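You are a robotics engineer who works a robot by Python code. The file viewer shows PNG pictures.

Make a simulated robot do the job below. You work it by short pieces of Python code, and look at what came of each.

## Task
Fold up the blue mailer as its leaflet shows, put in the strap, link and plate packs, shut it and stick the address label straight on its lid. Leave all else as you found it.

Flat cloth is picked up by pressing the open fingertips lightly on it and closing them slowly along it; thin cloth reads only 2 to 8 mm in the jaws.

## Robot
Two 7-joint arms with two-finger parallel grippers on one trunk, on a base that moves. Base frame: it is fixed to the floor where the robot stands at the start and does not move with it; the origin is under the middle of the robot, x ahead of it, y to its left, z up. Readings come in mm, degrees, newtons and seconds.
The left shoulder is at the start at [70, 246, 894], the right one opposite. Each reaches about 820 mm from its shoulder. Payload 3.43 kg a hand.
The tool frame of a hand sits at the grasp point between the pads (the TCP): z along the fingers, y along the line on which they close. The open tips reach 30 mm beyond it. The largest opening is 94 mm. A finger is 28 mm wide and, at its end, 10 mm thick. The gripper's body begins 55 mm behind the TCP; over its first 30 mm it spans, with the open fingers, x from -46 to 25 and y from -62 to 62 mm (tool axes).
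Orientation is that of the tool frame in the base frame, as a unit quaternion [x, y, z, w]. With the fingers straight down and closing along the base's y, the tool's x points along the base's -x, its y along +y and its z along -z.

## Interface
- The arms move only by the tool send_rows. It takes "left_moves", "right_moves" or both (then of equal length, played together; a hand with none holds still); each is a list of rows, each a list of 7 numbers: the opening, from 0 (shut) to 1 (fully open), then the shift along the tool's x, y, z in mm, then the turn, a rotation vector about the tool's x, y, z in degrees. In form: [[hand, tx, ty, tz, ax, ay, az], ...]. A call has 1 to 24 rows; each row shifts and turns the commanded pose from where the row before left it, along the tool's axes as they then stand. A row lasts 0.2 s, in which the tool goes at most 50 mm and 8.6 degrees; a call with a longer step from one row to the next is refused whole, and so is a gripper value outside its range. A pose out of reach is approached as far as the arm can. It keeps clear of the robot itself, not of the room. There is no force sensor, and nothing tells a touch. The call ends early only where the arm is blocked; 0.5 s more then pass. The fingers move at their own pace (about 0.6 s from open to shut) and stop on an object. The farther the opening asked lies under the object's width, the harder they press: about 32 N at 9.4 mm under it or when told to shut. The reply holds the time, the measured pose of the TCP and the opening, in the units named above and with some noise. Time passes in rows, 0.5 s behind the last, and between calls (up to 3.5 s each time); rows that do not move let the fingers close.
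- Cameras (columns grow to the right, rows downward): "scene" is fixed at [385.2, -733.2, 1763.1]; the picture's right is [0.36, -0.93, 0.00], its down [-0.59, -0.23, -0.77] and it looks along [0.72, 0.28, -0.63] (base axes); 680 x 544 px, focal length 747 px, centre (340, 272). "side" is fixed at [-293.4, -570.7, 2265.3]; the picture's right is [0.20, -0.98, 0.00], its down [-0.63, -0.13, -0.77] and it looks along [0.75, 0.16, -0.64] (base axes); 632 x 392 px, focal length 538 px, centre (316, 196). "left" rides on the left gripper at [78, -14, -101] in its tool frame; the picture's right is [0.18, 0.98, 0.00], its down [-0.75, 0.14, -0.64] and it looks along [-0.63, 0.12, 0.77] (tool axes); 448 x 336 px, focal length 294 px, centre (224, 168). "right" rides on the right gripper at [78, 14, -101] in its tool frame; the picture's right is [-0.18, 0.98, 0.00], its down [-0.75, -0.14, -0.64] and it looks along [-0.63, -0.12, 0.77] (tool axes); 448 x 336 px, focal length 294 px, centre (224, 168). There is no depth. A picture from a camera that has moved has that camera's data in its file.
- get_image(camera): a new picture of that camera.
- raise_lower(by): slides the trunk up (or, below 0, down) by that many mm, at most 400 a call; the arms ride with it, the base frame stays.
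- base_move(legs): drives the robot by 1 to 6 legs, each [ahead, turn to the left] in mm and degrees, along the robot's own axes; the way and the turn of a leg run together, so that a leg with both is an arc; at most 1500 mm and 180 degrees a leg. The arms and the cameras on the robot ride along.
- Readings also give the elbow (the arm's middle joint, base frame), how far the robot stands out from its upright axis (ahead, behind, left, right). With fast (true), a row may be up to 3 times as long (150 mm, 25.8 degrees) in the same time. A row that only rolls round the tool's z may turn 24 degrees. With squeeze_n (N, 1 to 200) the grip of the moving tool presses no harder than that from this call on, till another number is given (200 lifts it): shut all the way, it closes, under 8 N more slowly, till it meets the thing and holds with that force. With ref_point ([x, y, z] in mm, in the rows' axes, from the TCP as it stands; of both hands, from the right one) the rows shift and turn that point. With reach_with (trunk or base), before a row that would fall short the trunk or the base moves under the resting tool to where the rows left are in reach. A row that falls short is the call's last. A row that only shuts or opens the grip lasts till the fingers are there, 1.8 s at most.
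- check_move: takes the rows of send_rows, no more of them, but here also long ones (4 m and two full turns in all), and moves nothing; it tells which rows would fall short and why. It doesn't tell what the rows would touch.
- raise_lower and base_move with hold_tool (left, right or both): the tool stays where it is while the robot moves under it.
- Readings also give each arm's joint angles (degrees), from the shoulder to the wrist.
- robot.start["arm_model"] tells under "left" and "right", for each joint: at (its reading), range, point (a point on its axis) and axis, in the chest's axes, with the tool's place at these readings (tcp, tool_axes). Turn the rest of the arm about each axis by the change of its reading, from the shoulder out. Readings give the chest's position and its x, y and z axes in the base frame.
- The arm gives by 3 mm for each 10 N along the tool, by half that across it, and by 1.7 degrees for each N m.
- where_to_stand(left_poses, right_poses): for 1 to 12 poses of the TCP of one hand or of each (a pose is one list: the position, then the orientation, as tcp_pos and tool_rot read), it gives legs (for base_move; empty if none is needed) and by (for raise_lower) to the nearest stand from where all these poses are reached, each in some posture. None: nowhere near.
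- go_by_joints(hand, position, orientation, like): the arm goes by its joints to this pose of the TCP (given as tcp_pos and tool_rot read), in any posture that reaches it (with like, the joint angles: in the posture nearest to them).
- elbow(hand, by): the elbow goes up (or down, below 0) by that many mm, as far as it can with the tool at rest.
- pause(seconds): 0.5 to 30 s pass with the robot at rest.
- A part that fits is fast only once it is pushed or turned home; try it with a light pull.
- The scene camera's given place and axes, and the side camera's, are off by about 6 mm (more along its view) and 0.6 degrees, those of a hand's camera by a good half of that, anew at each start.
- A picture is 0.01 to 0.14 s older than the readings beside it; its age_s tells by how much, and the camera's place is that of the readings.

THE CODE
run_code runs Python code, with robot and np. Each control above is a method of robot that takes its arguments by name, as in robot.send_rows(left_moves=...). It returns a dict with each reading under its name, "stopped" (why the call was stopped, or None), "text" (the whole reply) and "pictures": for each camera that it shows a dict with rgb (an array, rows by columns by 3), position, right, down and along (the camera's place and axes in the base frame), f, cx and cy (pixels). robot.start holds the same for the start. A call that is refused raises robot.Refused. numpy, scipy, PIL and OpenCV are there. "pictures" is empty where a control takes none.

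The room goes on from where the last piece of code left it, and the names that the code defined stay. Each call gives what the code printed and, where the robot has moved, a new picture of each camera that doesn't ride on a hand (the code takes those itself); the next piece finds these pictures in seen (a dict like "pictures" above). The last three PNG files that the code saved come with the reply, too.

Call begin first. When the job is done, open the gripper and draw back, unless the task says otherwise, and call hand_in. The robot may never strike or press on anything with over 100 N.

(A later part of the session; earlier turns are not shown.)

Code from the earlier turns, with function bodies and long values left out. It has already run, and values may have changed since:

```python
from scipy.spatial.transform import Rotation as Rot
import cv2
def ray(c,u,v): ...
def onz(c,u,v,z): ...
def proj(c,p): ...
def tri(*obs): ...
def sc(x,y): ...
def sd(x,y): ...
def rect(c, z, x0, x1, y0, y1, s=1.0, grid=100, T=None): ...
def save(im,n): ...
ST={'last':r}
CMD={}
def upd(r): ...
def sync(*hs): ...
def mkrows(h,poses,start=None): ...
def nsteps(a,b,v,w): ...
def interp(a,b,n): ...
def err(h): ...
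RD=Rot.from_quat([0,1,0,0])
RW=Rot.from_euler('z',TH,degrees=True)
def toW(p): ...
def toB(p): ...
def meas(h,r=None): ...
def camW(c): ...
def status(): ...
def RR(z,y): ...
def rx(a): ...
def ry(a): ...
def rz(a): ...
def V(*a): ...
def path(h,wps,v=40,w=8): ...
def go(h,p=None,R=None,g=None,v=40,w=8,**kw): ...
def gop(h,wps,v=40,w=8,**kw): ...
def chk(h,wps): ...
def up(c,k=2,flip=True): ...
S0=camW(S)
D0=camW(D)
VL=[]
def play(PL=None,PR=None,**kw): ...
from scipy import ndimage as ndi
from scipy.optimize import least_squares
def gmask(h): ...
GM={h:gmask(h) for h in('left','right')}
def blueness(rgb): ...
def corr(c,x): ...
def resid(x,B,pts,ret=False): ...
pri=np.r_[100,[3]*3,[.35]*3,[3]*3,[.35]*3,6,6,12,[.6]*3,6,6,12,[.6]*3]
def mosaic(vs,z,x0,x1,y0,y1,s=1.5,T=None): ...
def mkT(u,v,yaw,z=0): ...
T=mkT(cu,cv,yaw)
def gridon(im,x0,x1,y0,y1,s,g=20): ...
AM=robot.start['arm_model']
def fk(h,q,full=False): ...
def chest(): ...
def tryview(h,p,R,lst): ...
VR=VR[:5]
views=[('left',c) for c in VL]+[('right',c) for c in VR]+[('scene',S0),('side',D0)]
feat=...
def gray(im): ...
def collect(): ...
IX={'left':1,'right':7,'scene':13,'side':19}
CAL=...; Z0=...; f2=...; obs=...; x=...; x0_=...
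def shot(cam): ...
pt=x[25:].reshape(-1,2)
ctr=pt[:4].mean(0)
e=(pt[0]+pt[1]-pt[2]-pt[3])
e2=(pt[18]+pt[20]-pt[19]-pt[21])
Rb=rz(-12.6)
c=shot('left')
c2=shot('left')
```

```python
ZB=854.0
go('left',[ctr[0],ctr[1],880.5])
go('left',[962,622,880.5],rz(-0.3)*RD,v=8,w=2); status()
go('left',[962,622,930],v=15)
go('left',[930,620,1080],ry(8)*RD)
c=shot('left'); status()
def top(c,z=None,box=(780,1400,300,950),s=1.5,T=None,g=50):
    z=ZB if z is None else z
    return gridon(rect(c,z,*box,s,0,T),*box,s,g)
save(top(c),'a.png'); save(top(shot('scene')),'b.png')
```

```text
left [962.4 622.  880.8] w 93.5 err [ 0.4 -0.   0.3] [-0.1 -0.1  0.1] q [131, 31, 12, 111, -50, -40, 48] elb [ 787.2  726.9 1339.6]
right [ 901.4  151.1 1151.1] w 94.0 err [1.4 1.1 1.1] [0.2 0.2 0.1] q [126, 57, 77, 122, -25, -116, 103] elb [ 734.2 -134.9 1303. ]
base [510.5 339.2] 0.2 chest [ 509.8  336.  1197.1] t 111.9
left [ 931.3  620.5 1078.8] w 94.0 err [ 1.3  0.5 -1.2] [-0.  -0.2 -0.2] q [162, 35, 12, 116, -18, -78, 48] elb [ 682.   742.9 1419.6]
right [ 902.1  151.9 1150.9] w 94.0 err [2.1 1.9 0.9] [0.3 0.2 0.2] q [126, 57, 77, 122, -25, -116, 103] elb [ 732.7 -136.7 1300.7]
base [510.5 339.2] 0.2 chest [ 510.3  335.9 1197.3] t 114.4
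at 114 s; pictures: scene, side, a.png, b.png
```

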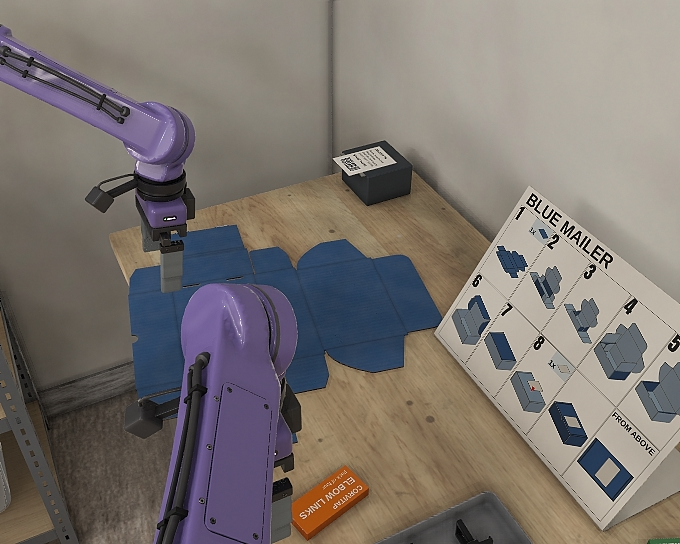

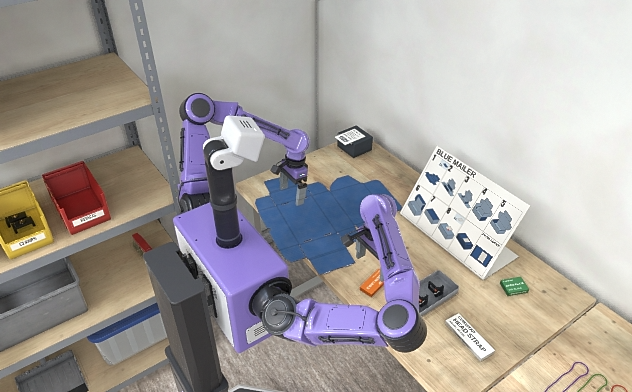

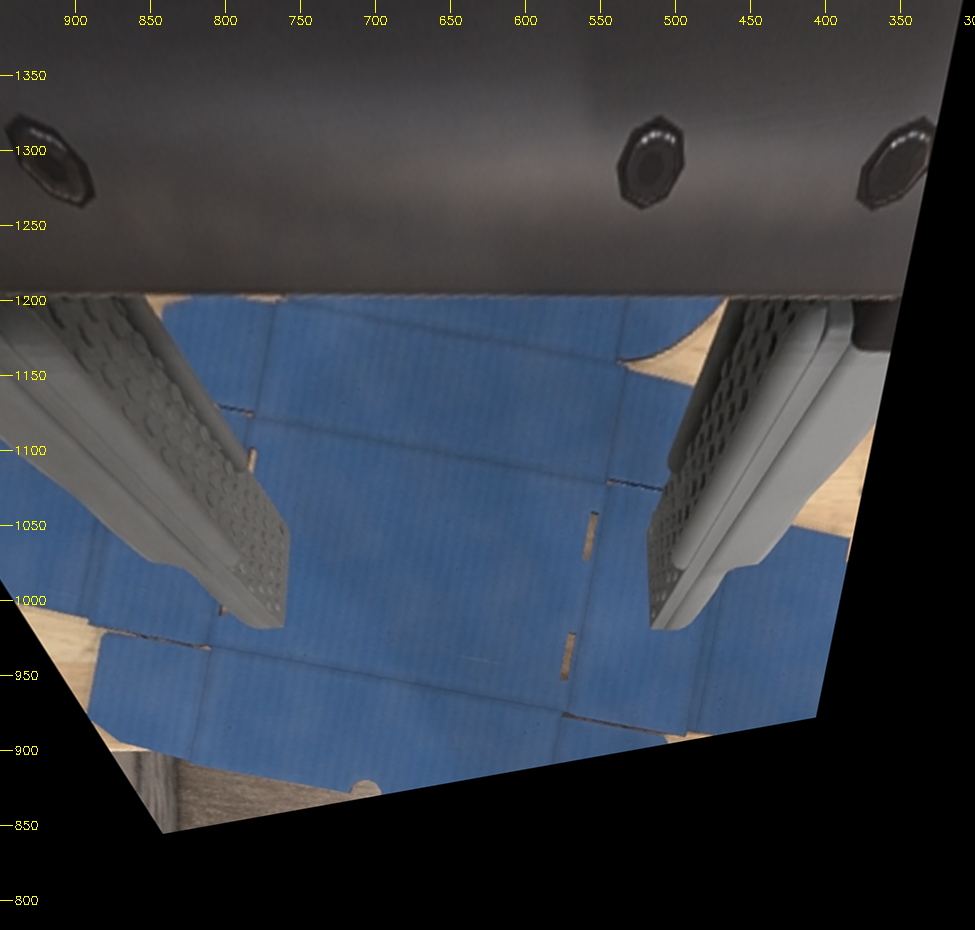

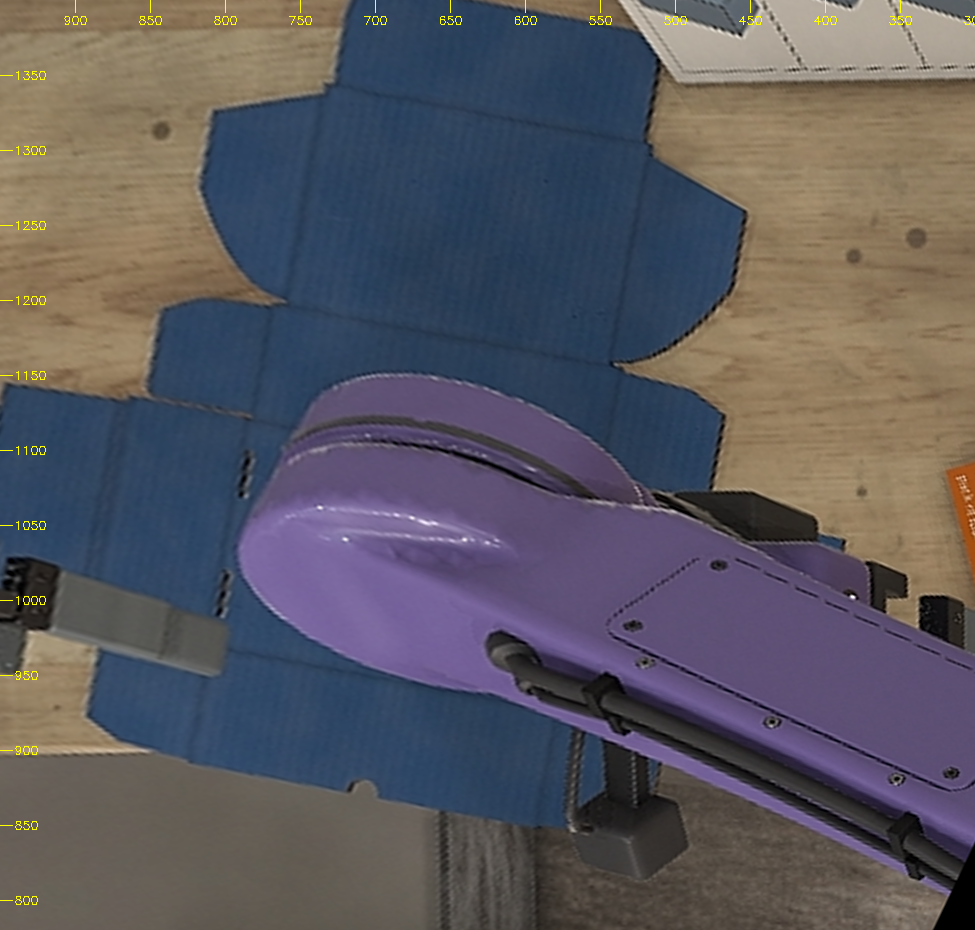

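```python
def probe(h,u,v,z0,z1,step=1.5,R=None,lim=3.5):
    go(h,[u,v,z0+25],R); go(h,[u,v,z0],v=10); e0=err(h)[0][2]; out=[]
    for z in np.arange(z0-step,z1-.01,-step):
        go(h,[u,v,z]); out.append((round(z,1),round(meas(h)[0][2],1)))
        if err(h)[0][2]-min(e0,1)>lim: break
    print(h,u,v,[(float(a),float(b)) for a,b in out])
probe('left',1000,660,889,874,R=RD); c=shot('left')
go('left',[1000,660,910],v=15)
probe('left',1230,900,889,874,R=RD); c2=shot('left')
go('left',[1230,900,920],v=15);go('left',[1050,700,1000]); status()
save(np.hstack([up(c,1.5),up(c2,1.5)]),'a.png')
```

```text
left 1000 660 [(887.5, 888.9), (886.0, 885.6), (884.5, 884.6), (883.0, 882.9), (881.5, 883.3), (880.0, 883.3), (878.5, 883.2)]
EXTRA {'left hand out of reach, approached as far as the arm can': 'row 7 (row 7: the arm is stretched; short by 37.0 mm and 0.0 degrees)'}
STOPPED None
left [1151.8  819.2  914. ] w 94.0 err [0. 0. 0.] [0. 0. 0.] q [86, 26, 39, 12, -11, -92, 8] elb [ 846.7  695.  1156.7]
right [ 900.5  152.5 1150.2] w 94.0 err [0.5 2.5 0.2] [0.1 0.3 0.1] q [126, 57, 77, 122, -25, -116, 103] elb [ 735.  -137.7 1299.7]
base [510.5 339.2] 0.2 chest [ 509.7  337.1 1198.8] t 124.4
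Traceback (most recent call last):
  File "code22", line 10, in <module>
    probe('left',1230,900,889,874,R=RD); c2=shot('left')
    ~~~~~^^^^^^^^^^^^^^^^^^^^^^^^^^^^^^
  File "code22", line 3, in probe
    go(h,[u,v,z0+25],R); go(h,[u,v,z0],v=10); e0=err(h)[0][2]; out=[]
    ~~^^^^^^^^^^^^^^^^^
  File "code6", line 36, in go
    return play(**{'PL' if h=='left' else 'PR':Q},**kw)
  File "code12", line 15, in play
    print('STOPPED',r['stopped']); sync(*[h for h,Q in(('left',PL),('right',PR)) if Q]); status(); raise RuntimeError('stopped')
                                                                                                   ^^^^^^^^^^^^^^^^^^^^^^^^^^^^^
RuntimeError: stopped
at 124 s; pictures: scene, side
```

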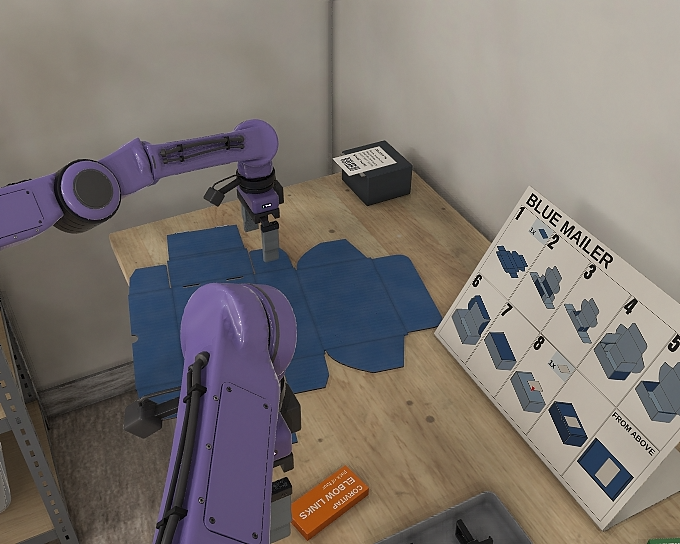

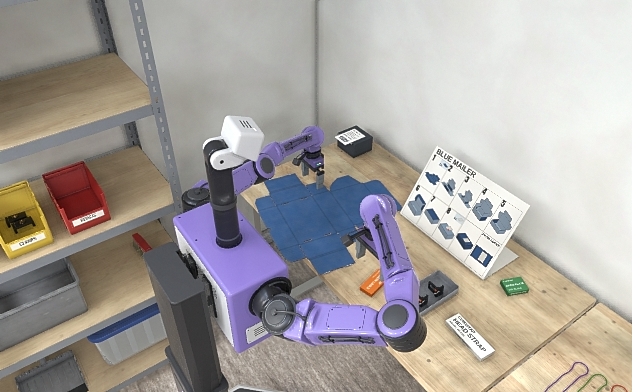

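```python
ZB=853.3
go('left',[1023,678,930],rz(-10.5)*RD); go('left',[1023,678,888],v=12)
go('left',[1023,678,884]);go('left',[1023,678,881.5]); print(meas('left')[0],err('left'))
ims=[shot('left')]
for k in range(1,4):
    go('left',[1023-k*7,678-k*7,881.5],rz(-10.5+k*1.2)*RD,v=3); print(meas('left')[0],err('left'),ST['last']['left_grip_width']); ims.append(shot('left'))
save(np.vstack([np.hstack([up(c,1.5) for c in ims[i:i+2]]) for i in (0,2)]),'a.png')
save(top(shot('scene')),'b.png')
```

```text
[1023.6  681.   883.8] (array([0.6, 3. , 2.3]), array([0.1, 0. , 0.3]))
[1018.2  672.2  882.4] (array([2.2, 1.2, 0.9]), array([ 0. , -0.1, -0. ])) 93.5
[1009.3  666.5  882.8] (array([0.3, 2.5, 1.3]), array([-0.1, -0.1,  0.1])) 93.9
[1001.9  659.   883. ] (array([-0.1,  2. ,  1.5]), array([-0. , -0.3,  0.1])) 93.9
at 133 s; pictures: scene, side, a.png, b.png
```

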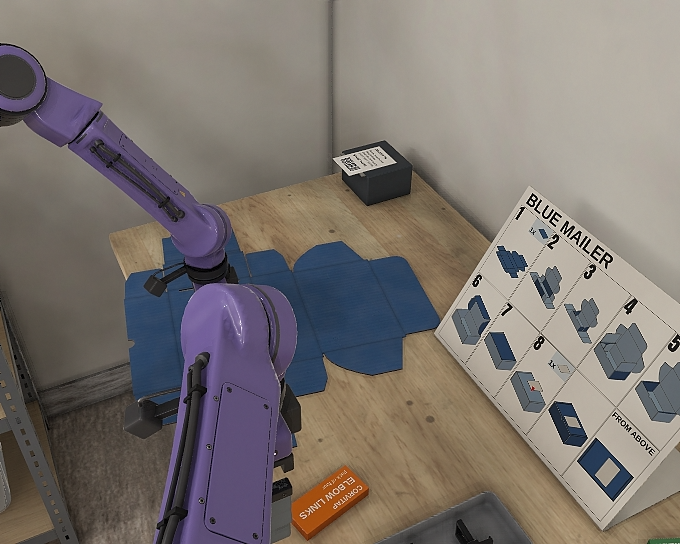

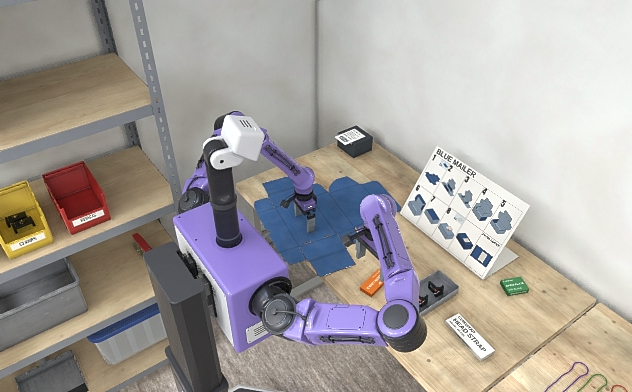

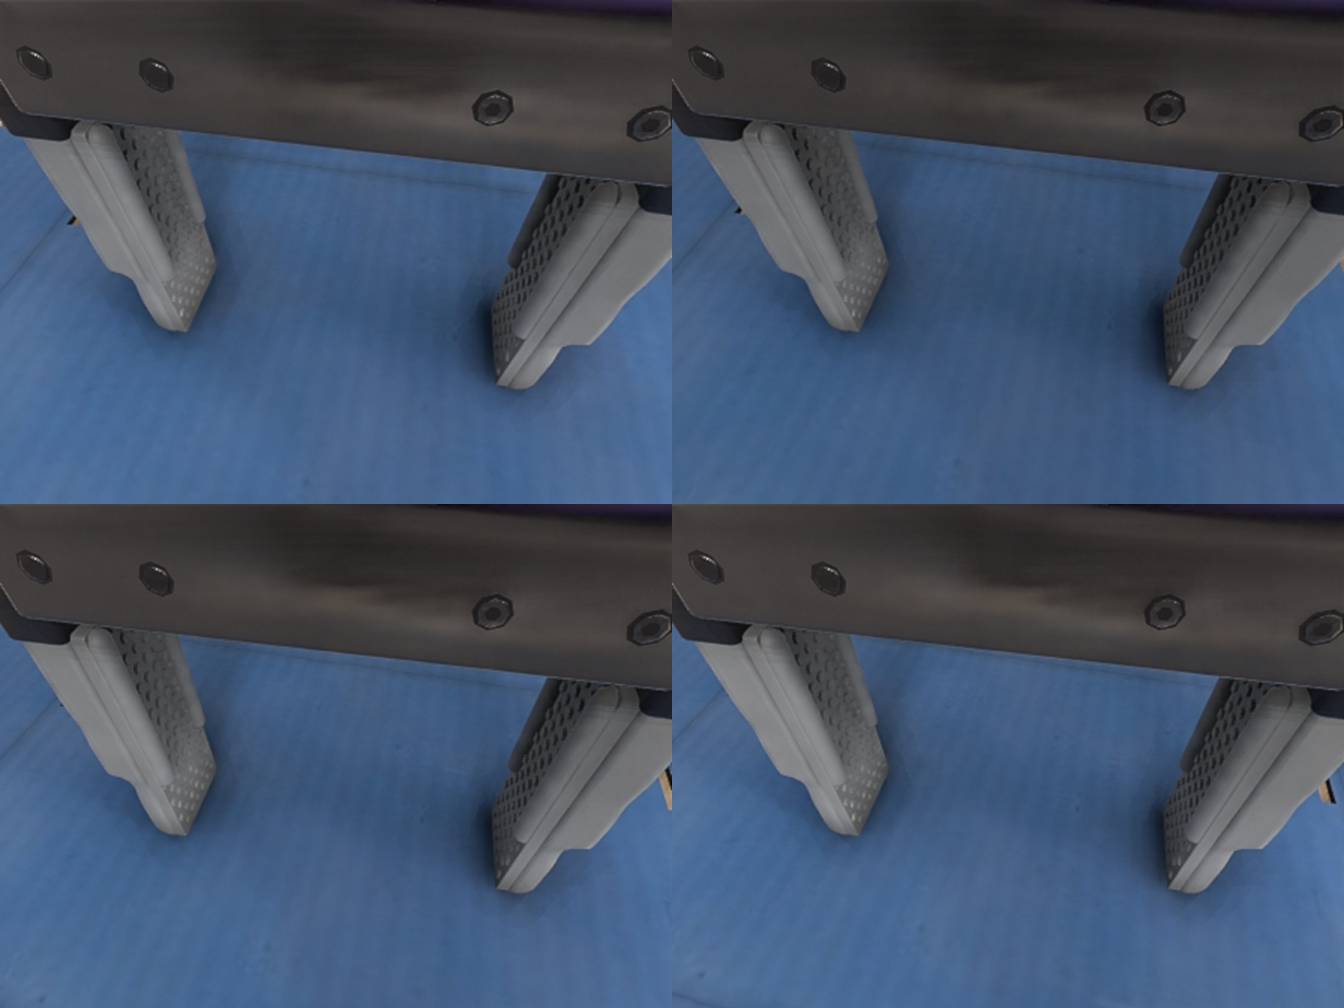

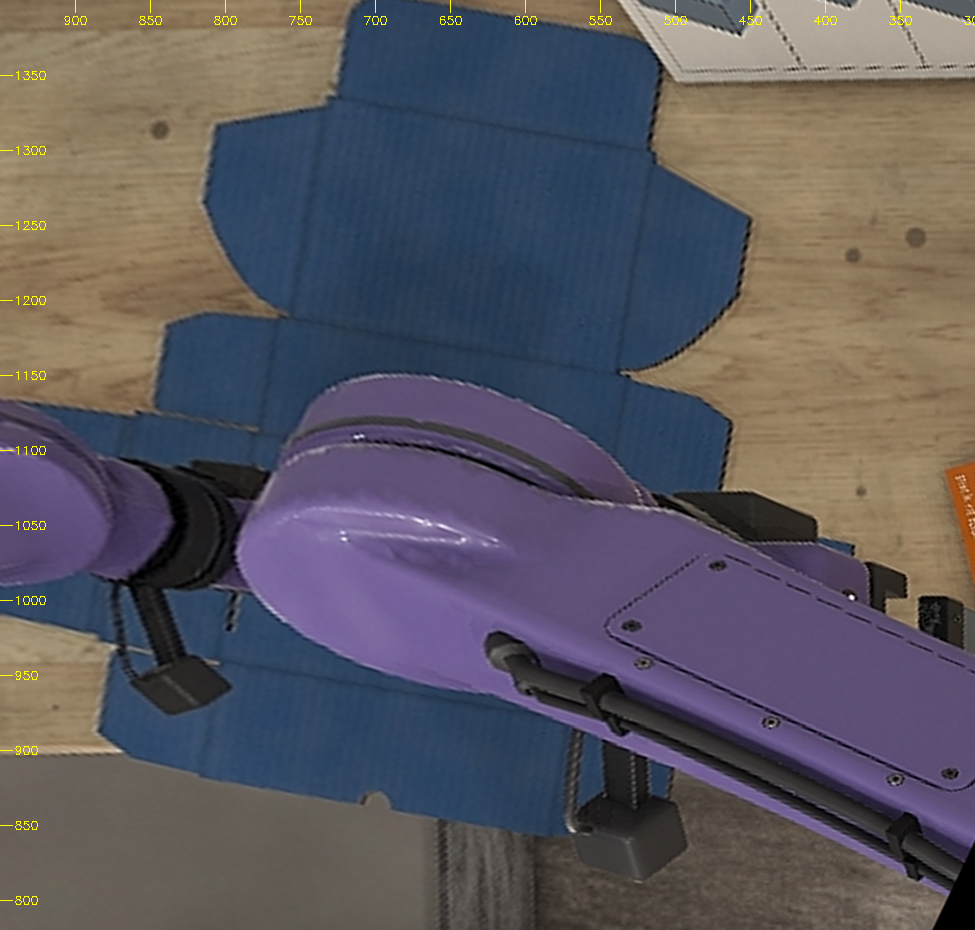

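```python
go('left',[1002,657,930],v=15); go('left',[930,650,1060],ry(5)*RD)
s=least_squares(lambda x:np.r_[f2(x),(x[0]-853.3)/.2],x,loss='linear');x=s.x
CAL={h:x[i:i+6] for h,i in IX.items()};Z0=x[0];print(Z0,[np.round(v,2).tolist() for v in CAL.values()],np.sqrt(np.mean(s.fun[:2*len(obs)]**2))*.5)
pt=x[25:].reshape(-1,2); ctr=pt[:4].mean(0); T0=mkT(ctr[0],ctr[1],-12.25)
M=mosaic(views[:-1],Z0,-170,390,-295,295,2.4,T0)
hw,hl=120.5,76.5
def mir(P): return [(a,-b) for a,b in P]
PAN={'base':(None,None,[(-hl,-hw),(-hl,hw),(hl,hw),(hl,-hw)]),
'F':('base',((-hl,0),(0,1)),[(-hl,-118),(-156.5,-118),(-156.5,-9),(-147,0),(-156.5,9),(-156.5,118),(-hl,118)]),
'B':('base',((hl,0),(0,-1)),[(hl,-118),(155.5,-118),(155.5,118),(hl,118)]),
'lid':('B',((155.5,0),(0,-1)),[(155.5,-109.5),(306.5,-109.5),(306.5,109.5),(155.5,109.5)]),
'tuck':('lid',((306.5,0),(0,-1)),[(306.5,-105.5),(360,-105.5),(374,-100),(379.5,-86),(379.5,86),(374,100),(360,105.5),(306.5,105.5)])}
for n,sg in(('L',1),('R',-1)):
    m=(lambda P:P) if sg==1 else mir
    PAN['Fe'+n]=('F',((0,118*sg),(sg,0)),m([(-79,118),(-80.5,187),(-84,191),(-138,191),(-150,167),(-154,118)]))
    PAN['Be'+n]=('B',((0,118*sg),(sg,0)),m([(79,118),(80.5,187),(84,191),(138,191),(150,167),(154,118)]))
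    PAN['w'+n]=('lid',((0,109.5*sg),(sg,0)),m([(157,109.5),(163,128),(175,145),(195,164),(222,181),(274,181),(298,109.5)]))
    PAN['S'+n]=('base',((0,hw*sg),(sg,0)),m([(-78,hw),(-78,200.5),(78,200.5),(78,hw)]))
    PAN['P'+n]=('S'+n,((0,200.5*sg),(sg,0)),m([(-74,200.5),(-74,206),(74,206),(74,200.5)]))
    PAN['I'+n]=('P'+n,((0,206*sg),(sg,0)),m([(-73,206),(-70.5,284),(-54,284),(-53,287),(-27,287),(-26,284),(26,284),(27,287),(53,287),(54,284),(70.5,284),(73,206)]))
BOX={'u':ctr[0],'v':ctr[1],'yaw':-12.25,'dz':0,'pitch':0,'roll':0}
def panT(n,A):
    if n=='base':
        T=np.eye(4);T[:3,:3]=(rz(A['yaw'])*ry(A.get('pitch',0))*rx(A.get('roll',0))).as_matrix();T[:3,3]=[A['u'],A['v'],ZB+A.get('dz',0)];return T
    par,(o,ax),_=PAN[n]; o=V(*o,0); Rm=Rot.from_rotvec(V(*ax,0)*np.radians(A.get(n,0))).as_matrix()
    H=np.eye(4);H[:3,:3]=Rm;H[:3,3]=o-Rm@o
    return panT(par,A)@H
def pp(n,a,b,c=0,A=None):
    return (panT(n,A or BOX)@V(a,b,c,1))[:3]
def poly(n,A):
    P=np.array([(a,b,0,1) for a,b in PAN[n][2]]); return (P@panT(n,A).T)[:,:3]
im=gridon(M,-170,390,-295,295,2.4)
A0={'u':0,'v':0,'yaw':0}
for n in PAN:
    Q=poly(n,A0); 
    for q in Q: cv2.circle(im,(int(round((295-q[1])*2.4)),int(round((390-q[0])*2.4))),2,(255,0,0),-1)
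save(im,'a.png')
```

```text
853.4147486667366 [[1.63, 0.79, 6.64, 0.12, 0.06, 0.16], [-1.4, -0.58, 2.94, 0.43, -0.0, 0.04], [1.45, 1.34, 4.18, -0.34, 0.52, -0.16], [0.49, 0.91, -1.35, -0.02, -0.17, -0.13]] 0.3935961956756851
at 135 s; pictures: scene, side, a.png
```

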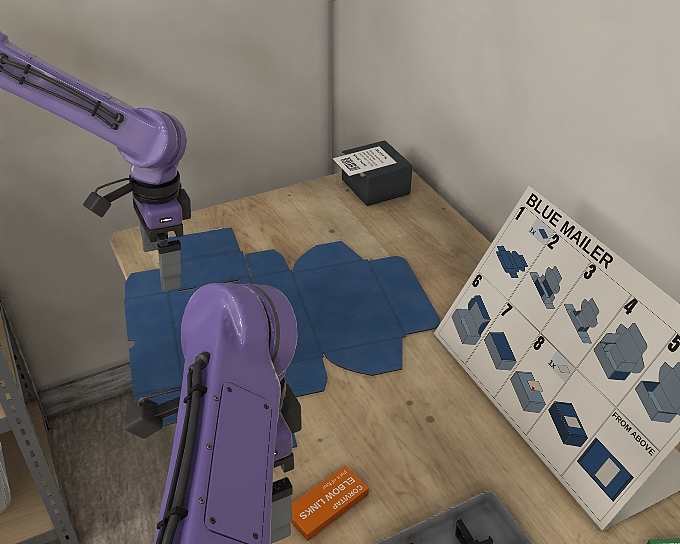

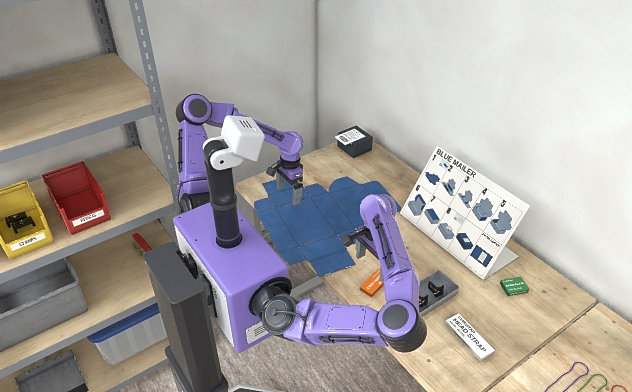

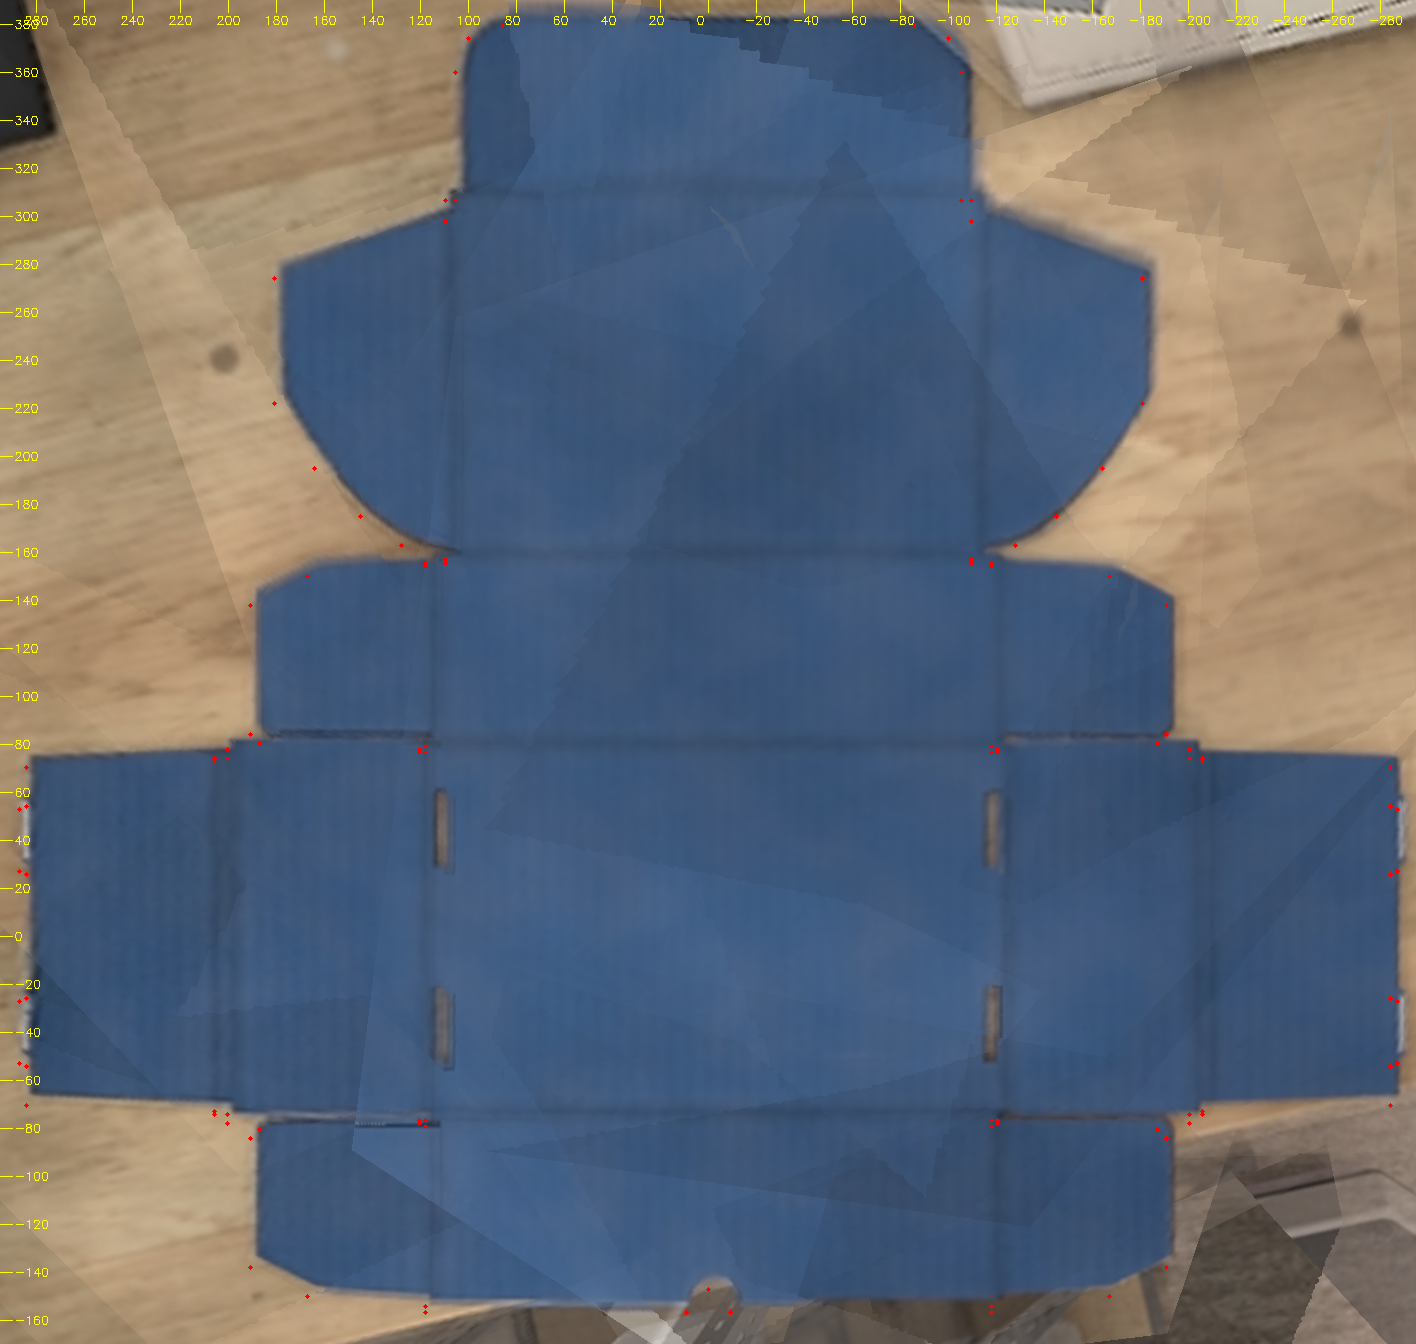

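```python
e=s.fun[:2*len(obs)].reshape(-1,2)*.5
for i in range(len(views)):
    k=[n for n,o in enumerate(obs) if o[0]==i]; print(i,views[i][0],len(k),np.round(e[k].mean(0),2).tolist() if k else None,end=' | ')
COL={'base':(255,255,255),'F':(255,60,60),'B':(255,60,60),'lid':(0,255,0),'tuck':(255,255,0),'Fe':(0,255,255),'Be':(0,255,255),'w':(255,0,255),'S':(255,160,0),'P':(255,160,0),'I':(255,255,0)}
def over(c,A=None,k=2,names=None,crop=None,gain=1.0,wire=True):
    A=A or BOX
    im=cv2.resize(np.clip(c['rgb']*float(gain),0,255).astype(np.uint8),None,fx=k,fy=k,interpolation=cv2.INTER_CUBIC); ov=im.copy()
    for n in (names or PAN) if wire else []:
        Q=poly(n,A); col=COL.get(n) or COL[n[:-1]]
        for a,b in zip(Q,np.roll(Q,-1,0)):
            da,db=(a-c['position'])@c['along'],(b-c['position'])@c['along']
            if da<20 and db<20: continue
            if da<20: a=a+(b-a)*(20-da)/(db-da)
            if db<20: b=b+(a-b)*(20-db)/(da-db)
            pa,pb=(proj(c,a)*k-.5)*16,(proj(c,b)*k-.5)*16
            cv2.line(ov,tuple(int(t) for t in pa),tuple(int(t) for t in pb),col,1,cv2.LINE_AA,4)
    im=cv2.addWeighted(im,.35,ov,.65,0)
    if c.get('name') in('left','right'): im=im[::-1,::-1].copy()
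    if crop: im=im[crop[1]*k:crop[3]*k,crop[0]*k:crop[2]*k]
    return im
def classes(c):
    f=c['rgb'].astype(float);R_,G_,B_=f[...,0],f[...,1],f[...,2]; s=f.sum(2)+1
    blue=((B_-R_)/s>.07)&((G_-R_)/s>.01)
    bg=((R_-B_)/s>.02)&(s>200)
    if c.get('name') in GM and c.get('open',True): 
        m=GM[c['name']]>0; blue&=m; bg&=m
    return blue,bg
def visible(c,P,A,skip):
    o=c['position'];ok=np.ones(len(P),bool)
    for n in PAN:
        if n==skip: continue
        Ti=np.linalg.inv(panT(n,A)); ol=Ti[:3,:3]@o+Ti[:3,3]; Pl=P@Ti[:3,:3].T+Ti[:3,3]
        t=ol[2]/(ol[2]-Pl[:,2]+1e-9); X=ol[:2]+t[:,None]*(Pl[:,:2]-ol[:2])
        cont=np.array(PAN[n][2],np.float32)
        ins=np.array([cv2.pointPolygonTest(cont,(float(a),float(b)),False)>0 for a,b in X])
        ok&=~(ins&(t>0))
    return ok
def fit(cs,keys,A=None,rng=(12,6,3),verbose=True):
    # silhouette fit: model edges against the blue/background border
    A=dict(A or BOX)
    for Rg in rng:
        O=[]
        for c in cs:
            blue,bg=classes(c); f=c['rgb'].astype(float); bl=ndi.gaussian_filter(f[...,2]-f[...,0],.7); H,W=blue.shape
            for n in PAN:
                P2=np.array(PAN[n][2],float); Tn=panT(n,A); cen=P2.mean(0)
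                for a,b in zip(P2,np.roll(P2,-1,0)):
                    L=np.linalg.norm(b-a)
                    if L<12: continue
                    ts=(np.arange(int(L/9))+.5)/int(L/9); pl=a+ts[:,None]*(b-a); nl=V(b[1]-a[1],a[0]-b[0])/L
                    if nl@((a+b)/2-cen)<0: nl=-nl
                    w=lambda q:np.c_[q,np.zeros(len(q))]@Tn[:3,:3].T+Tn[:3,3]
                    P3=w(pl)
                    if ((P3-c['position'])@c['along']).min()<30: continue
                    uv=proj(c,P3); t2=proj(c,w(pl+(b-a)/L))-uv; n2=np.c_[t2[:,1],-t2[:,0]]; n2/=np.linalg.norm(n2,axis=1)[:,None]+1e-9
                    n2*=np.sign(((proj(c,w(pl+nl))-uv)*n2).sum(1))[:,None]
                    vis=visible(c,w(pl+nl*4),A,n)
                    for q,u_,n_,v_ in zip(pl,uv,n2,vis):
                        if not v_ or not(3<u_[0]<W-3 and 3<u_[1]<H-3): continue
                        ss=np.arange(-Rg-3,Rg+3.01,.5); xy=u_+ss[:,None]*n_-.5
                        if xy.min()<0 or xy[:,0].max()>W-1 or xy[:,1].max()>H-1: continue
                        ii=np.round(xy).astype(int); b_=blue[ii[:,1],ii[:,0]]; g_=bg[ii[:,1],ii[:,0]]
                        pr=ndi.map_coordinates(bl,[xy[:,1],xy[:,0]],order=1)
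                        best=None
                        for j in range(6,len(ss)-6):
                            if b_[j-5] and b_[j-6] and g_[j+5] and g_[j+6]:
                                mid=(pr[j-6]+pr[j+6])/2
                                if pr[j]>=mid>pr[j+1]:
                                    sj=ss[j]+.5*(pr[j]-mid)/(pr[j]-pr[j+1])
                                    if best is None or abs(sj)<abs(best): best=sj
                        if best is not None: O.append((c,n,q,u_+best*n_,n_))
        if not O: print('no edges'); return A
        x0=np.array([A.get(k,0) for k in keys],float)
        def ff(x):
            B_=dict(A);B_.update(zip(keys,x));Ts={n:panT(n,B_) for n in PAN}
            return np.r_[[(proj(c,Ts[n][:3,:2]@q+Ts[n][:3,3])-t)@n_ for c,n,q,t,n_ in O],(x-x0)*.02]
        s=least_squares(ff,x0,loss='cauchy',f_scale=max(1,Rg/4)); A.update(zip(keys,map(float,s.x)))
    sd=np.sqrt(np.diag(np.linalg.inv(s.jac.T@s.jac)))
    if verbose: print('fit n',len(O),'med',np.median(np.abs(s.fun[:len(O)])).round(2),{k:(round(A[k],1),round(float(d),1)) for k,d in zip(keys,sd)})
    return A
BOX.update(u=1017,v=669,yaw=-10)
c=shot('left');cs=shot('scene')
A1=fit([cs],['u','v','yaw']);A2=fit([c],['u','v','yaw'],A1)
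save(over(c,A1),'a.png');save(over(cs,A1,3,crop=(100,200,460,470)),'b.png')
```

```text
0 left 11 [-0.07, 0.15] | 1 left 5 [-0.05, 0.8] | 2 left 3 [0.22, -0.18] | 3 left 4 [-0.55, 0.08] | 4 left 2 [-0.25, -0.35] | 5 left 7 [0.12, -0.37] | 6 left 1 [0.27, 1.31] | 7 left 1 [1.3, -1.56] | 8 left 3 [0.21, -0.87] | 9 left 1 [0.34, 0.65] | 10 right 11 [0.01, -0.09] | 11 right 6 [-0.22, -0.48] | 12 right 4 [-0.05, 0.41] | 13 right 4 [0.34, 0.03] | 14 right 5 [0.14, 0.6] | 15 right 2 [0.26, 0.27] | 16 right 3 [-0.05, 0.28] | 17 right 3 [-0.41, -0.76] | 18 scene 29 [0.0, 0.0] | 19 side 19 [-0.0, 0.0] | fit n 159 med 0.26 {'u': (1014.7, 0.2), 'v': (672.0, 0.4), 'yaw': (-9.7, 0.1)}
fit n 32 med 0.27 {'u': (1015.2, 0.4), 'v': (671.5, 0.5), 'yaw': (-9.4, 0.1)}
at 135 s; pictures: a.png, b.png
```

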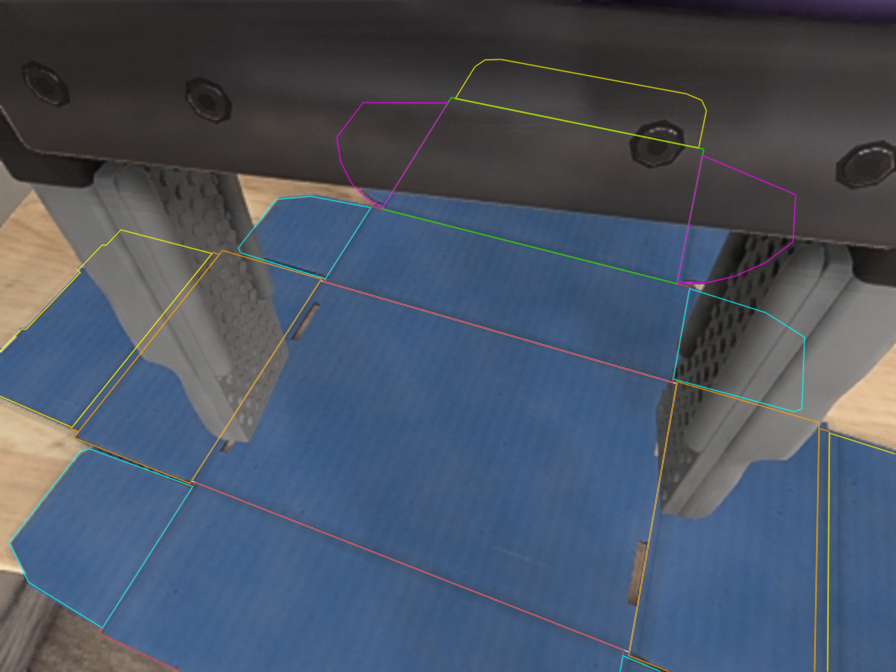

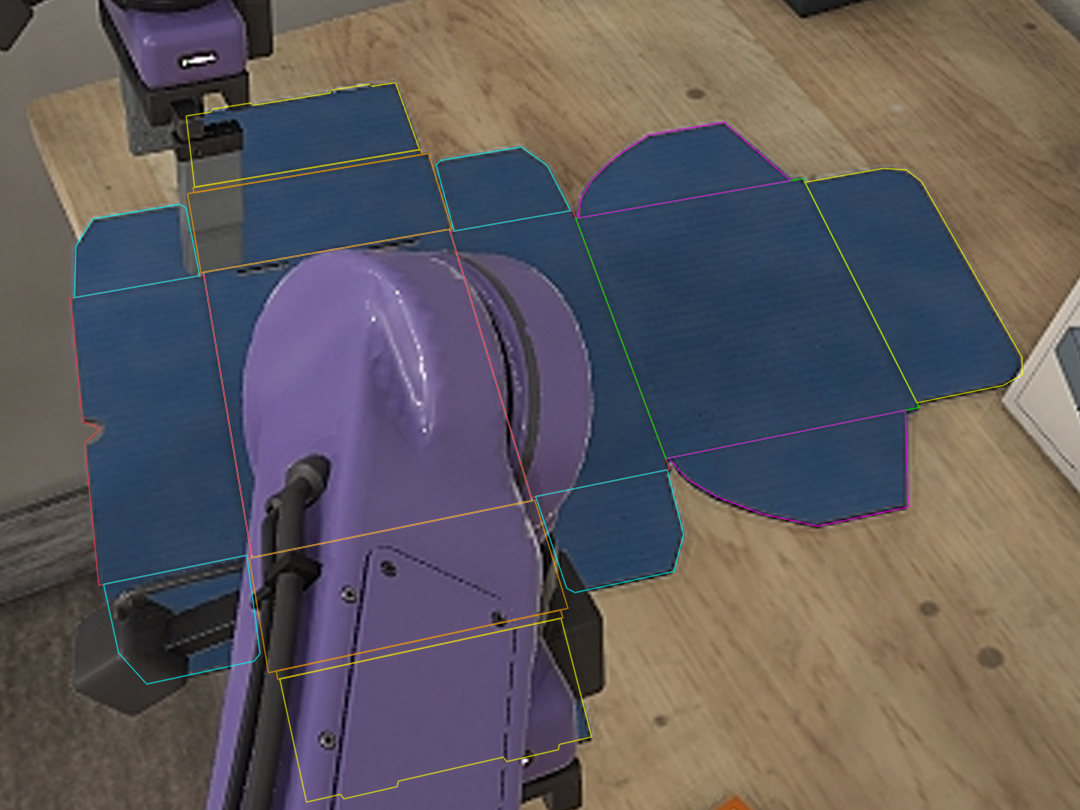

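```python
BOX.update(u=1015,v=671.7,yaw=-9.6)
def ik(h,p,R,q0,it=60,w=None):
    c,C=chest(); pl=C.T@(np.array(p,float)-c); Rl=C.T@R.as_matrix(); q=np.array(q0,float); lim=np.array(AM[h]['range'],float)
    for _ in range(it):
        t,Rt,P_,A_=fk(h,q,True); e=np.r_[(pl-t)/200,Rot.from_matrix(Rl@Rt.T).as_rotvec()]
        if np.linalg.norm(e)<1e-3: break
        J=np.vstack([np.cross(A_,t-P_).T/200,A_.T]); mg=np.minimum(q-lim[:,0],lim[:,1]-q); W=np.clip(mg/15,.02,1)
        dq=np.degrees(W*(J.T@np.linalg.solve((J*W)@J.T+1e-3*np.eye(6),e))); dq*=min(1,10/np.abs(dq).max())
        q=np.clip(q+dq,lim[:,0],lim[:,1])
    return q,np.linalg.norm(e)
def simp(h,wps,q0=None,start=None):
    q=np.array(q0 if q0 is not None else ST['last'][h+'_joint angles'],float); cur=start or (CMD[h][0],CMD[h][1],0); c,C=chest()
    for wp in wps:
        b=(np.array(wp[0],float),wp[1],0); worst=0
        for p,R,_ in interp(cur,b,nsteps(cur,b,25,6)): q,e=ik(h,p,R,q); worst=max(worst,e)
        cur=b; print(np.round(b[0]).astype(int).tolist(),'q',np.round(q).astype(int).tolist(),'e',round(worst,3),'elb',np.round(c+C@fk(h,q,True)[2][3]).astype(int).tolist())
    return q
def onpan(n,a,b,zdir,ydir,A=None,c=-0.8):
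    T_=panT(n,A or BOX); return (T_@V(a,b,c,1))[:3],RR(T_[:3,:3]@V(*zdir),T_[:3,:3]@V(*ydir))
for ys in(1,-1):
    p0,R0=onpan('F',-215,-45,(1,0,0),(0,0,ys)); p1,_=onpan('F',-145,-45,(1,0,0),(0,0,ys))
    A=dict(BOX,u=975,v=590,yaw=0)
    W_=[(V(930,650,1060),rz(-90*ys)*RD),(p0+V(0,0,150),R0),(p0,R0),(p1,R0)]+[onpan('F',-145,-45,(1,0,0),(0,0,ys),dict(A,F=a)) for a in(0,30,60,90,120)]
    print(p1); simp('left',W_); print(chk('left',W_)['text'])
```

```text
[864.5 651.5 852.5]
[930, 650, 1060] q [159, 62, 21, 121, -42, -89, -25] e 0.001 elb [658, 832, 1326]
[796, 663, 1002] q [81, 146, 33, 144, -142, 40, -111] e 1.076 elb [349, 758, 1209]
[796, 663, 852] q [111, 142, 5, 120, -155, 48, -114] e 0.025 elb [380, 762, 1089]
[865, 652, 852] q [125, 143, 1, 118, -148, 35, -113] e 0.0 elb [409, 756, 1041]
[830, 545, 852] q [131, 147, -23, 123, -128, 52, -159] e 0.001 elb [410, 729, 1014]
[839, 545, 887] q [170, 105, -61, 144, -66, 81, -172] e 0.423 elb [577, 854, 1097]
[864, 545, 912] q [170, 100, -43, 144, -14, 88, -172] e 1.06 elb [590, 863, 1127]
[898, 545, 922] q [147, -23, -1, 128, 58, -30, -118] e 1.534 elb [752, 469, 1405]
[932, 545, 913] q [125, -23, -13, 96, 50, -77, -83] e 0.001 elb [817, 476, 1331]
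left hand would fall short: row 2, 3, 4, 5, 6, 7, 8 (row 2: joint 4 at its end (1 is at the shoulder); short by 110.0 mm and 67.0 degrees; another posture of the arm reaches the last pose; with reach_with the robot looks for a place from which the rows are in reach)
[864.5 651.5 852.5]
[930, 650, 1060] q [167, 14, -6, 121, -3, -53, 107] e 0.001 elb [672, 654, 1465]
[796, 663, 1002] q [128, 48, -41, 144, 157, -141, -66] e 1.054 elb [733, 811, 1292]
[796, 663, 852] q [78, 60, 5, 120, 153, -134, -73] e 0.016 elb [717, 832, 1139]
[865, 652, 852] q [85, 54, 8, 118, 158, -125, -76] e 0.0 elb [748, 815, 1153]
[830, 545, 852] q [51, 52, 45, 123, 164, -134, -96] e 0.0 elb [719, 797, 1060]
[839, 545, 887] q [-6, 73, 119, 144, 164, -84, -151] e 0.117 elb [583, 851, 1087]
[864, 545, 912] q [-25, 57, 147, 144, 164, -90, -172] e 0.715 elb [531, 816, 1034]
[898, 545, 922] q [-15, -23, 147, 144, 164, -140, -172] e 1.329 elb [536, 453, 941]
[932, 545, 913] q [-4, -23, 147, 132, 164, -162, -172] e 1.688 elb [589, 453, 938]
left hand would fall short: row 2, 3, 4, 5, 6, 7, 8 (row 2: joint 1, 4 at its end (1 is at the shoulder); short by 110.0 mm and 67.0 degrees; another posture of the arm reaches the last pose; with reach_with the robot looks for a place from which the rows are in reach)
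at 135 s; pictures: scene, side
```

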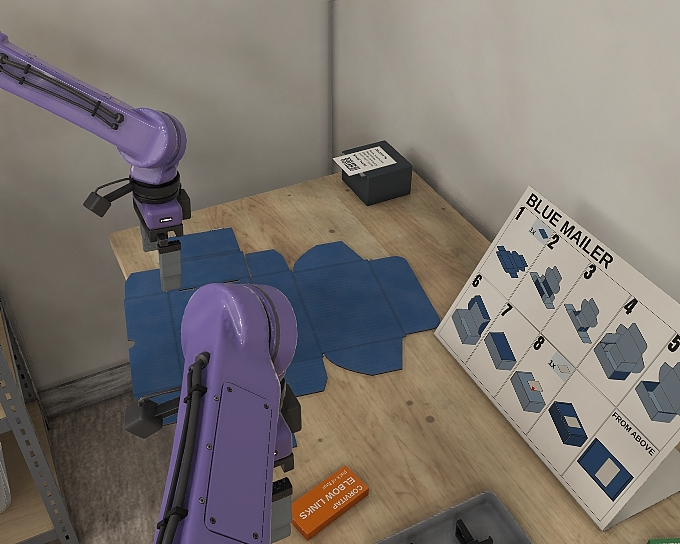

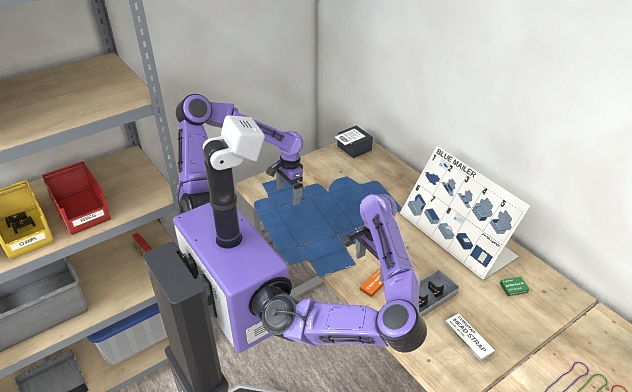

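```python
OFF={'d':V(0,0,0),'yaw':0}
def chest():
    r=ST['last']; return toW(r['chest position'])+OFF['d'],rz(OFF['yaw']).as_matrix()@RW.inv().as_matrix()@np.array(r['chest axes']).T
for du in(-130,):
  OFF['d']=V(du,0,0)
  for ys in(1,-1):
    p0,R0=onpan('F',-205,-45,(1,0,0),(0,0,ys)); p1,_=onpan('F',-145,-45,(1,0,0),(0,0,ys))
    A=dict(BOX,u=975,v=600,yaw=0)
    st=(CMD['left'][0]+OFF['d'],CMD['left'][1],0)
    W_=[(V(800,650,1000),rz(-90*ys)*RD),(V(800,655,920),rz(-9)*ry(-45)*rz(-90*ys)*RD),(p0,R0),(p1,R0)]+[onpan('F',-145,-45,(1,0,0),(0,0,ys),dict(A,F=a)) for a in(0,30,60,90,120)]
    print(du,ys); simp('left',W_,start=st)
OFF['d']=V(0,0,0)
```

```text
-130 1
[800, 650, 1000] q [151, 62, 20, 122, -52, -79, -27] e 0.001 elb [546, 832, 1312]
[800, 655, 920] q [142, 132, 17, 139, -130, -63, -52] e 0.0 elb [357, 801, 1033]
[805, 662, 852] q [140, 147, 1, 112, -153, 24, -102] e 0.051 elb [318, 741, 995]
[865, 652, 852] q [153, 147, -4, 106, -147, 18, -104] e 0.001 elb [366, 737, 968]
[830, 555, 852] q [156, 147, -26, 113, -104, 43, -168] e 0.0 elb [373, 728, 960]
[839, 555, 887] q [170, 116, -50, 135, -43, 74, -172] e 0.921 elb [444, 832, 1051]
[864, 555, 912] q [170, 116, -50, 144, -16, 119, -172] e 2.028 elb [443, 831, 1049]
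[898, 555, 922] q [130, -23, -14, 98, 53, -47, -102] e 0.0 elb [675, 476, 1350]
[932, 555, 913] q [102, -17, -28, 51, 65, -107, -66] e 0.001 elb [731, 513, 1231]
-130 -1
[800, 650, 1000] q [158, 15, -6, 122, -9, -41, 106] e 0.001 elb [583, 659, 1446]
[800, 655, 920] q [141, 20, -17, 139, -44, 52, 70] e 0.001 elb [642, 691, 1389]
[805, 662, 852] q [91, 48, 7, 112, -96, 117, 29] e 0.0 elb [649, 793, 1172]
[865, 652, 852] q [92, 41, 10, 106, -84, 110, 36] e 0.0 elb [674, 767, 1178]
[830, 555, 852] q [80, 35, 27, 113, -82, 128, 8] e 0.0 elb [688, 735, 1132]
[839, 555, 887] q [106, 45, 25, 132, -33, 84, 18] e 0.0 elb [662, 778, 1232]
[864, 555, 912] q [125, 43, 28, 125, 37, 50, -5] e 0.0 elb [646, 769, 1304]
[898, 555, 922] q [120, 33, 36, 98, 98, 62, -63] e 0.0 elb [681, 727, 1302]
[932, 555, 913] q [100, 14, 35, 51, 111, 108, -108] e 0.0 elb [736, 634, 1225]
at 135 s; pictures: none, as the robot has not moved
```

```python
r=upd(robot.base_move(legs=[[-130,0]])); sync(); status()
ys=-1
p0,R0=onpan('F',-205,-45,(1,0,0),(0,0,ys)); p1,_=onpan('F',-145,-45,(1,0,0),(0,0,ys))
A=dict(BOX,u=975,v=600,yaw=0)
W_=[(V(800,650,1000),rz(-90*ys)*RD,.5),(V(795,655,940),rz(-9)*ry(-45)*rz(-90*ys)*RD),(p0,R0),(p1,R0)]+[onpan('F',-145,-45,(1,0,0),(0,0,ys),dict(A,F=a)) for a in(0,30,60,90,120)]
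x_=chk('left',W_);print(x_['text'])
if 'short' not in x_['text']:
    gop('left',W_[:3],v=25,w=6); status()
    c=shot('left');save(over(c),'a.png')
```

```text
left [ 801.4  650.1 1058.7] w 94.0 err [0. 0. 0.] [0. 0. 0.] q [162, 38, 8, 117, -24, -74, 46] elb [ 545.3  759.  1409.1]
right [ 770.3  153.3 1151.3] w 94.0 err [0. 0. 0.] [0. 0. 0.] q [126, 57, 77, 122, -25, -116, 103] elb [ 600.4 -134.6 1297.7]
base [377.8 335.9] 0.3 chest [ 377.8  336.6 1198.3] t 136.9
every row is in reach
left [805.7 662.6 853.8] w 46.5 err [0.3 1.  1.3] [-0.   0.1  0.3] q [90, 51, 10, 112, -96, 112, 29] elb [ 633.   806.4 1172.2]
right [ 770.1  153.  1150.7] w 94.0 err [-0.2 -0.3 -0.6] [ 0.1  0.  -0. ] q [126, 57, 77, 122, -25, -116, 103] elb [ 602.4 -134.3 1301.3]
base [378.  335.9] 0.3 chest [ 379.6  334.5 1198.6] t 144.6
at 145 s; pictures: scene, side, a.png
```

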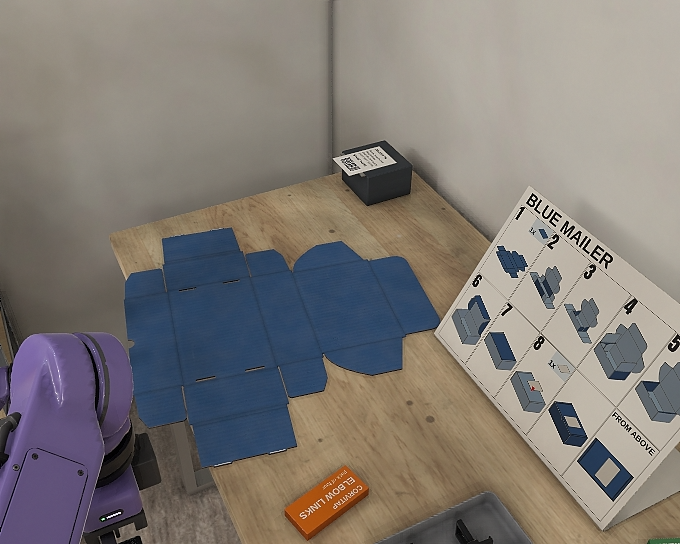

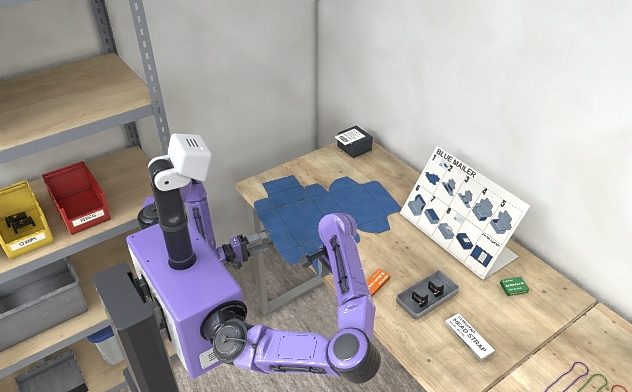

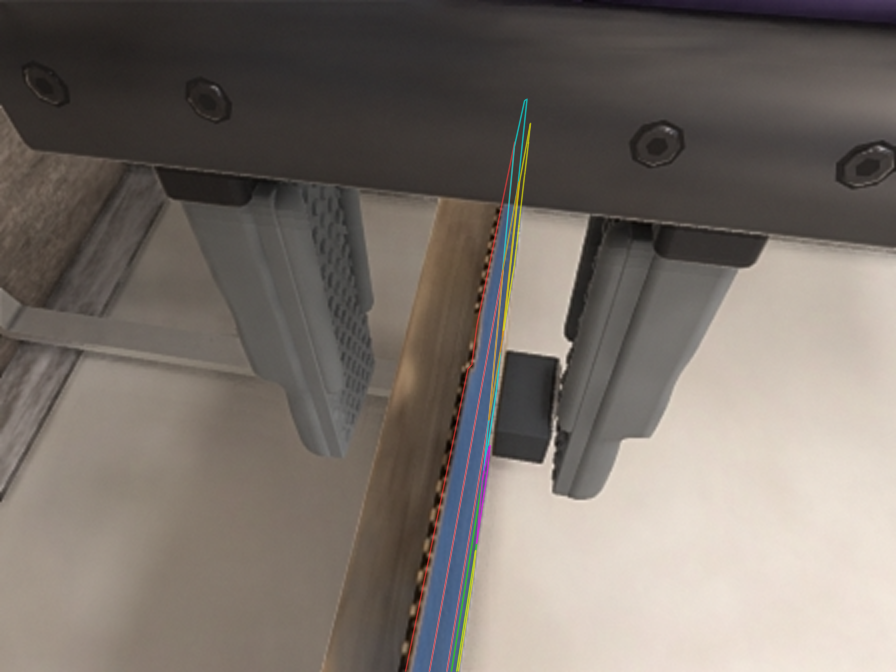

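```python
def grip(h,g,n=2,**kw):
    Q=[(CMD[h][0],CMD[h][1],g)]*n
    r=play(**{'PL' if h=='left' else 'PR':Q},**kw); return r[h+'_grip_width']
def settle(h,n=2,tol=.6):
    # shift my record of the aim to the reading, and go to the aim again (free air only)
    p,R=CMD[h]
    for _ in range(n):
        e,er=err(h)
        if np.linalg.norm(e)<tol and np.linalg.norm(er)<.3: break
        sync(h); go(h,p,R)
GA,GB=-148,-45
p1,_=onpan('F',GA,GB,(1,0,0),(0,0,ys),c=-1)
go('left',p1,g=.25,v=12); settle('left'); print(err('left'))
print(grip('left',0)); print(err('left'))
A=dict(BOX,u=985,v=615,yaw=0)
p2,R2=onpan('F',GA,GB,(1,0,0),(0,0,ys),A,c=-1)
go('left',p2,R2,v=10,w=2); status()
cs=shot('scene'); BOX=fit([cs],['u','v','yaw'],A)
save(over(cs,BOX,3,crop=(80,200,460,500)),'b.png'); save(over(shot('left')),'a.png')
```

```text
(array([ 1.9,  0.5, -0.9]), array([-0.1,  0.1,  0.2]))
7.0
(array([ 1.8, -0.1, -0.6]), array([0.1, 0. , 0.3]))
left [838.  569.8 853.6] w 7.0 err [ 1.  -0.2  1.3] [0.1 0.1 0.3] q [81, 38, 28, 112, -81, 123, 11] elb [ 674.9  750.8 1132.8]
right [ 771.3  152.5 1151.3] w 94.0 err [ 1.  -0.8  0. ] [ 0.1  0.  -0. ] q [126, 57, 77, 122, -25, -116, 103] elb [ 602.4 -134.3 1301.3]
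base [378.  335.9] 0.3 chest [ 378.9  335.8 1198.8] t 150.6
fit n 181 med 0.23 {'u': (983.9, 0.2), 'v': (614.5, 0.3), 'yaw': (-0.0, 0.1)}
at 151 s; pictures: scene, side, b.png, a.png
```

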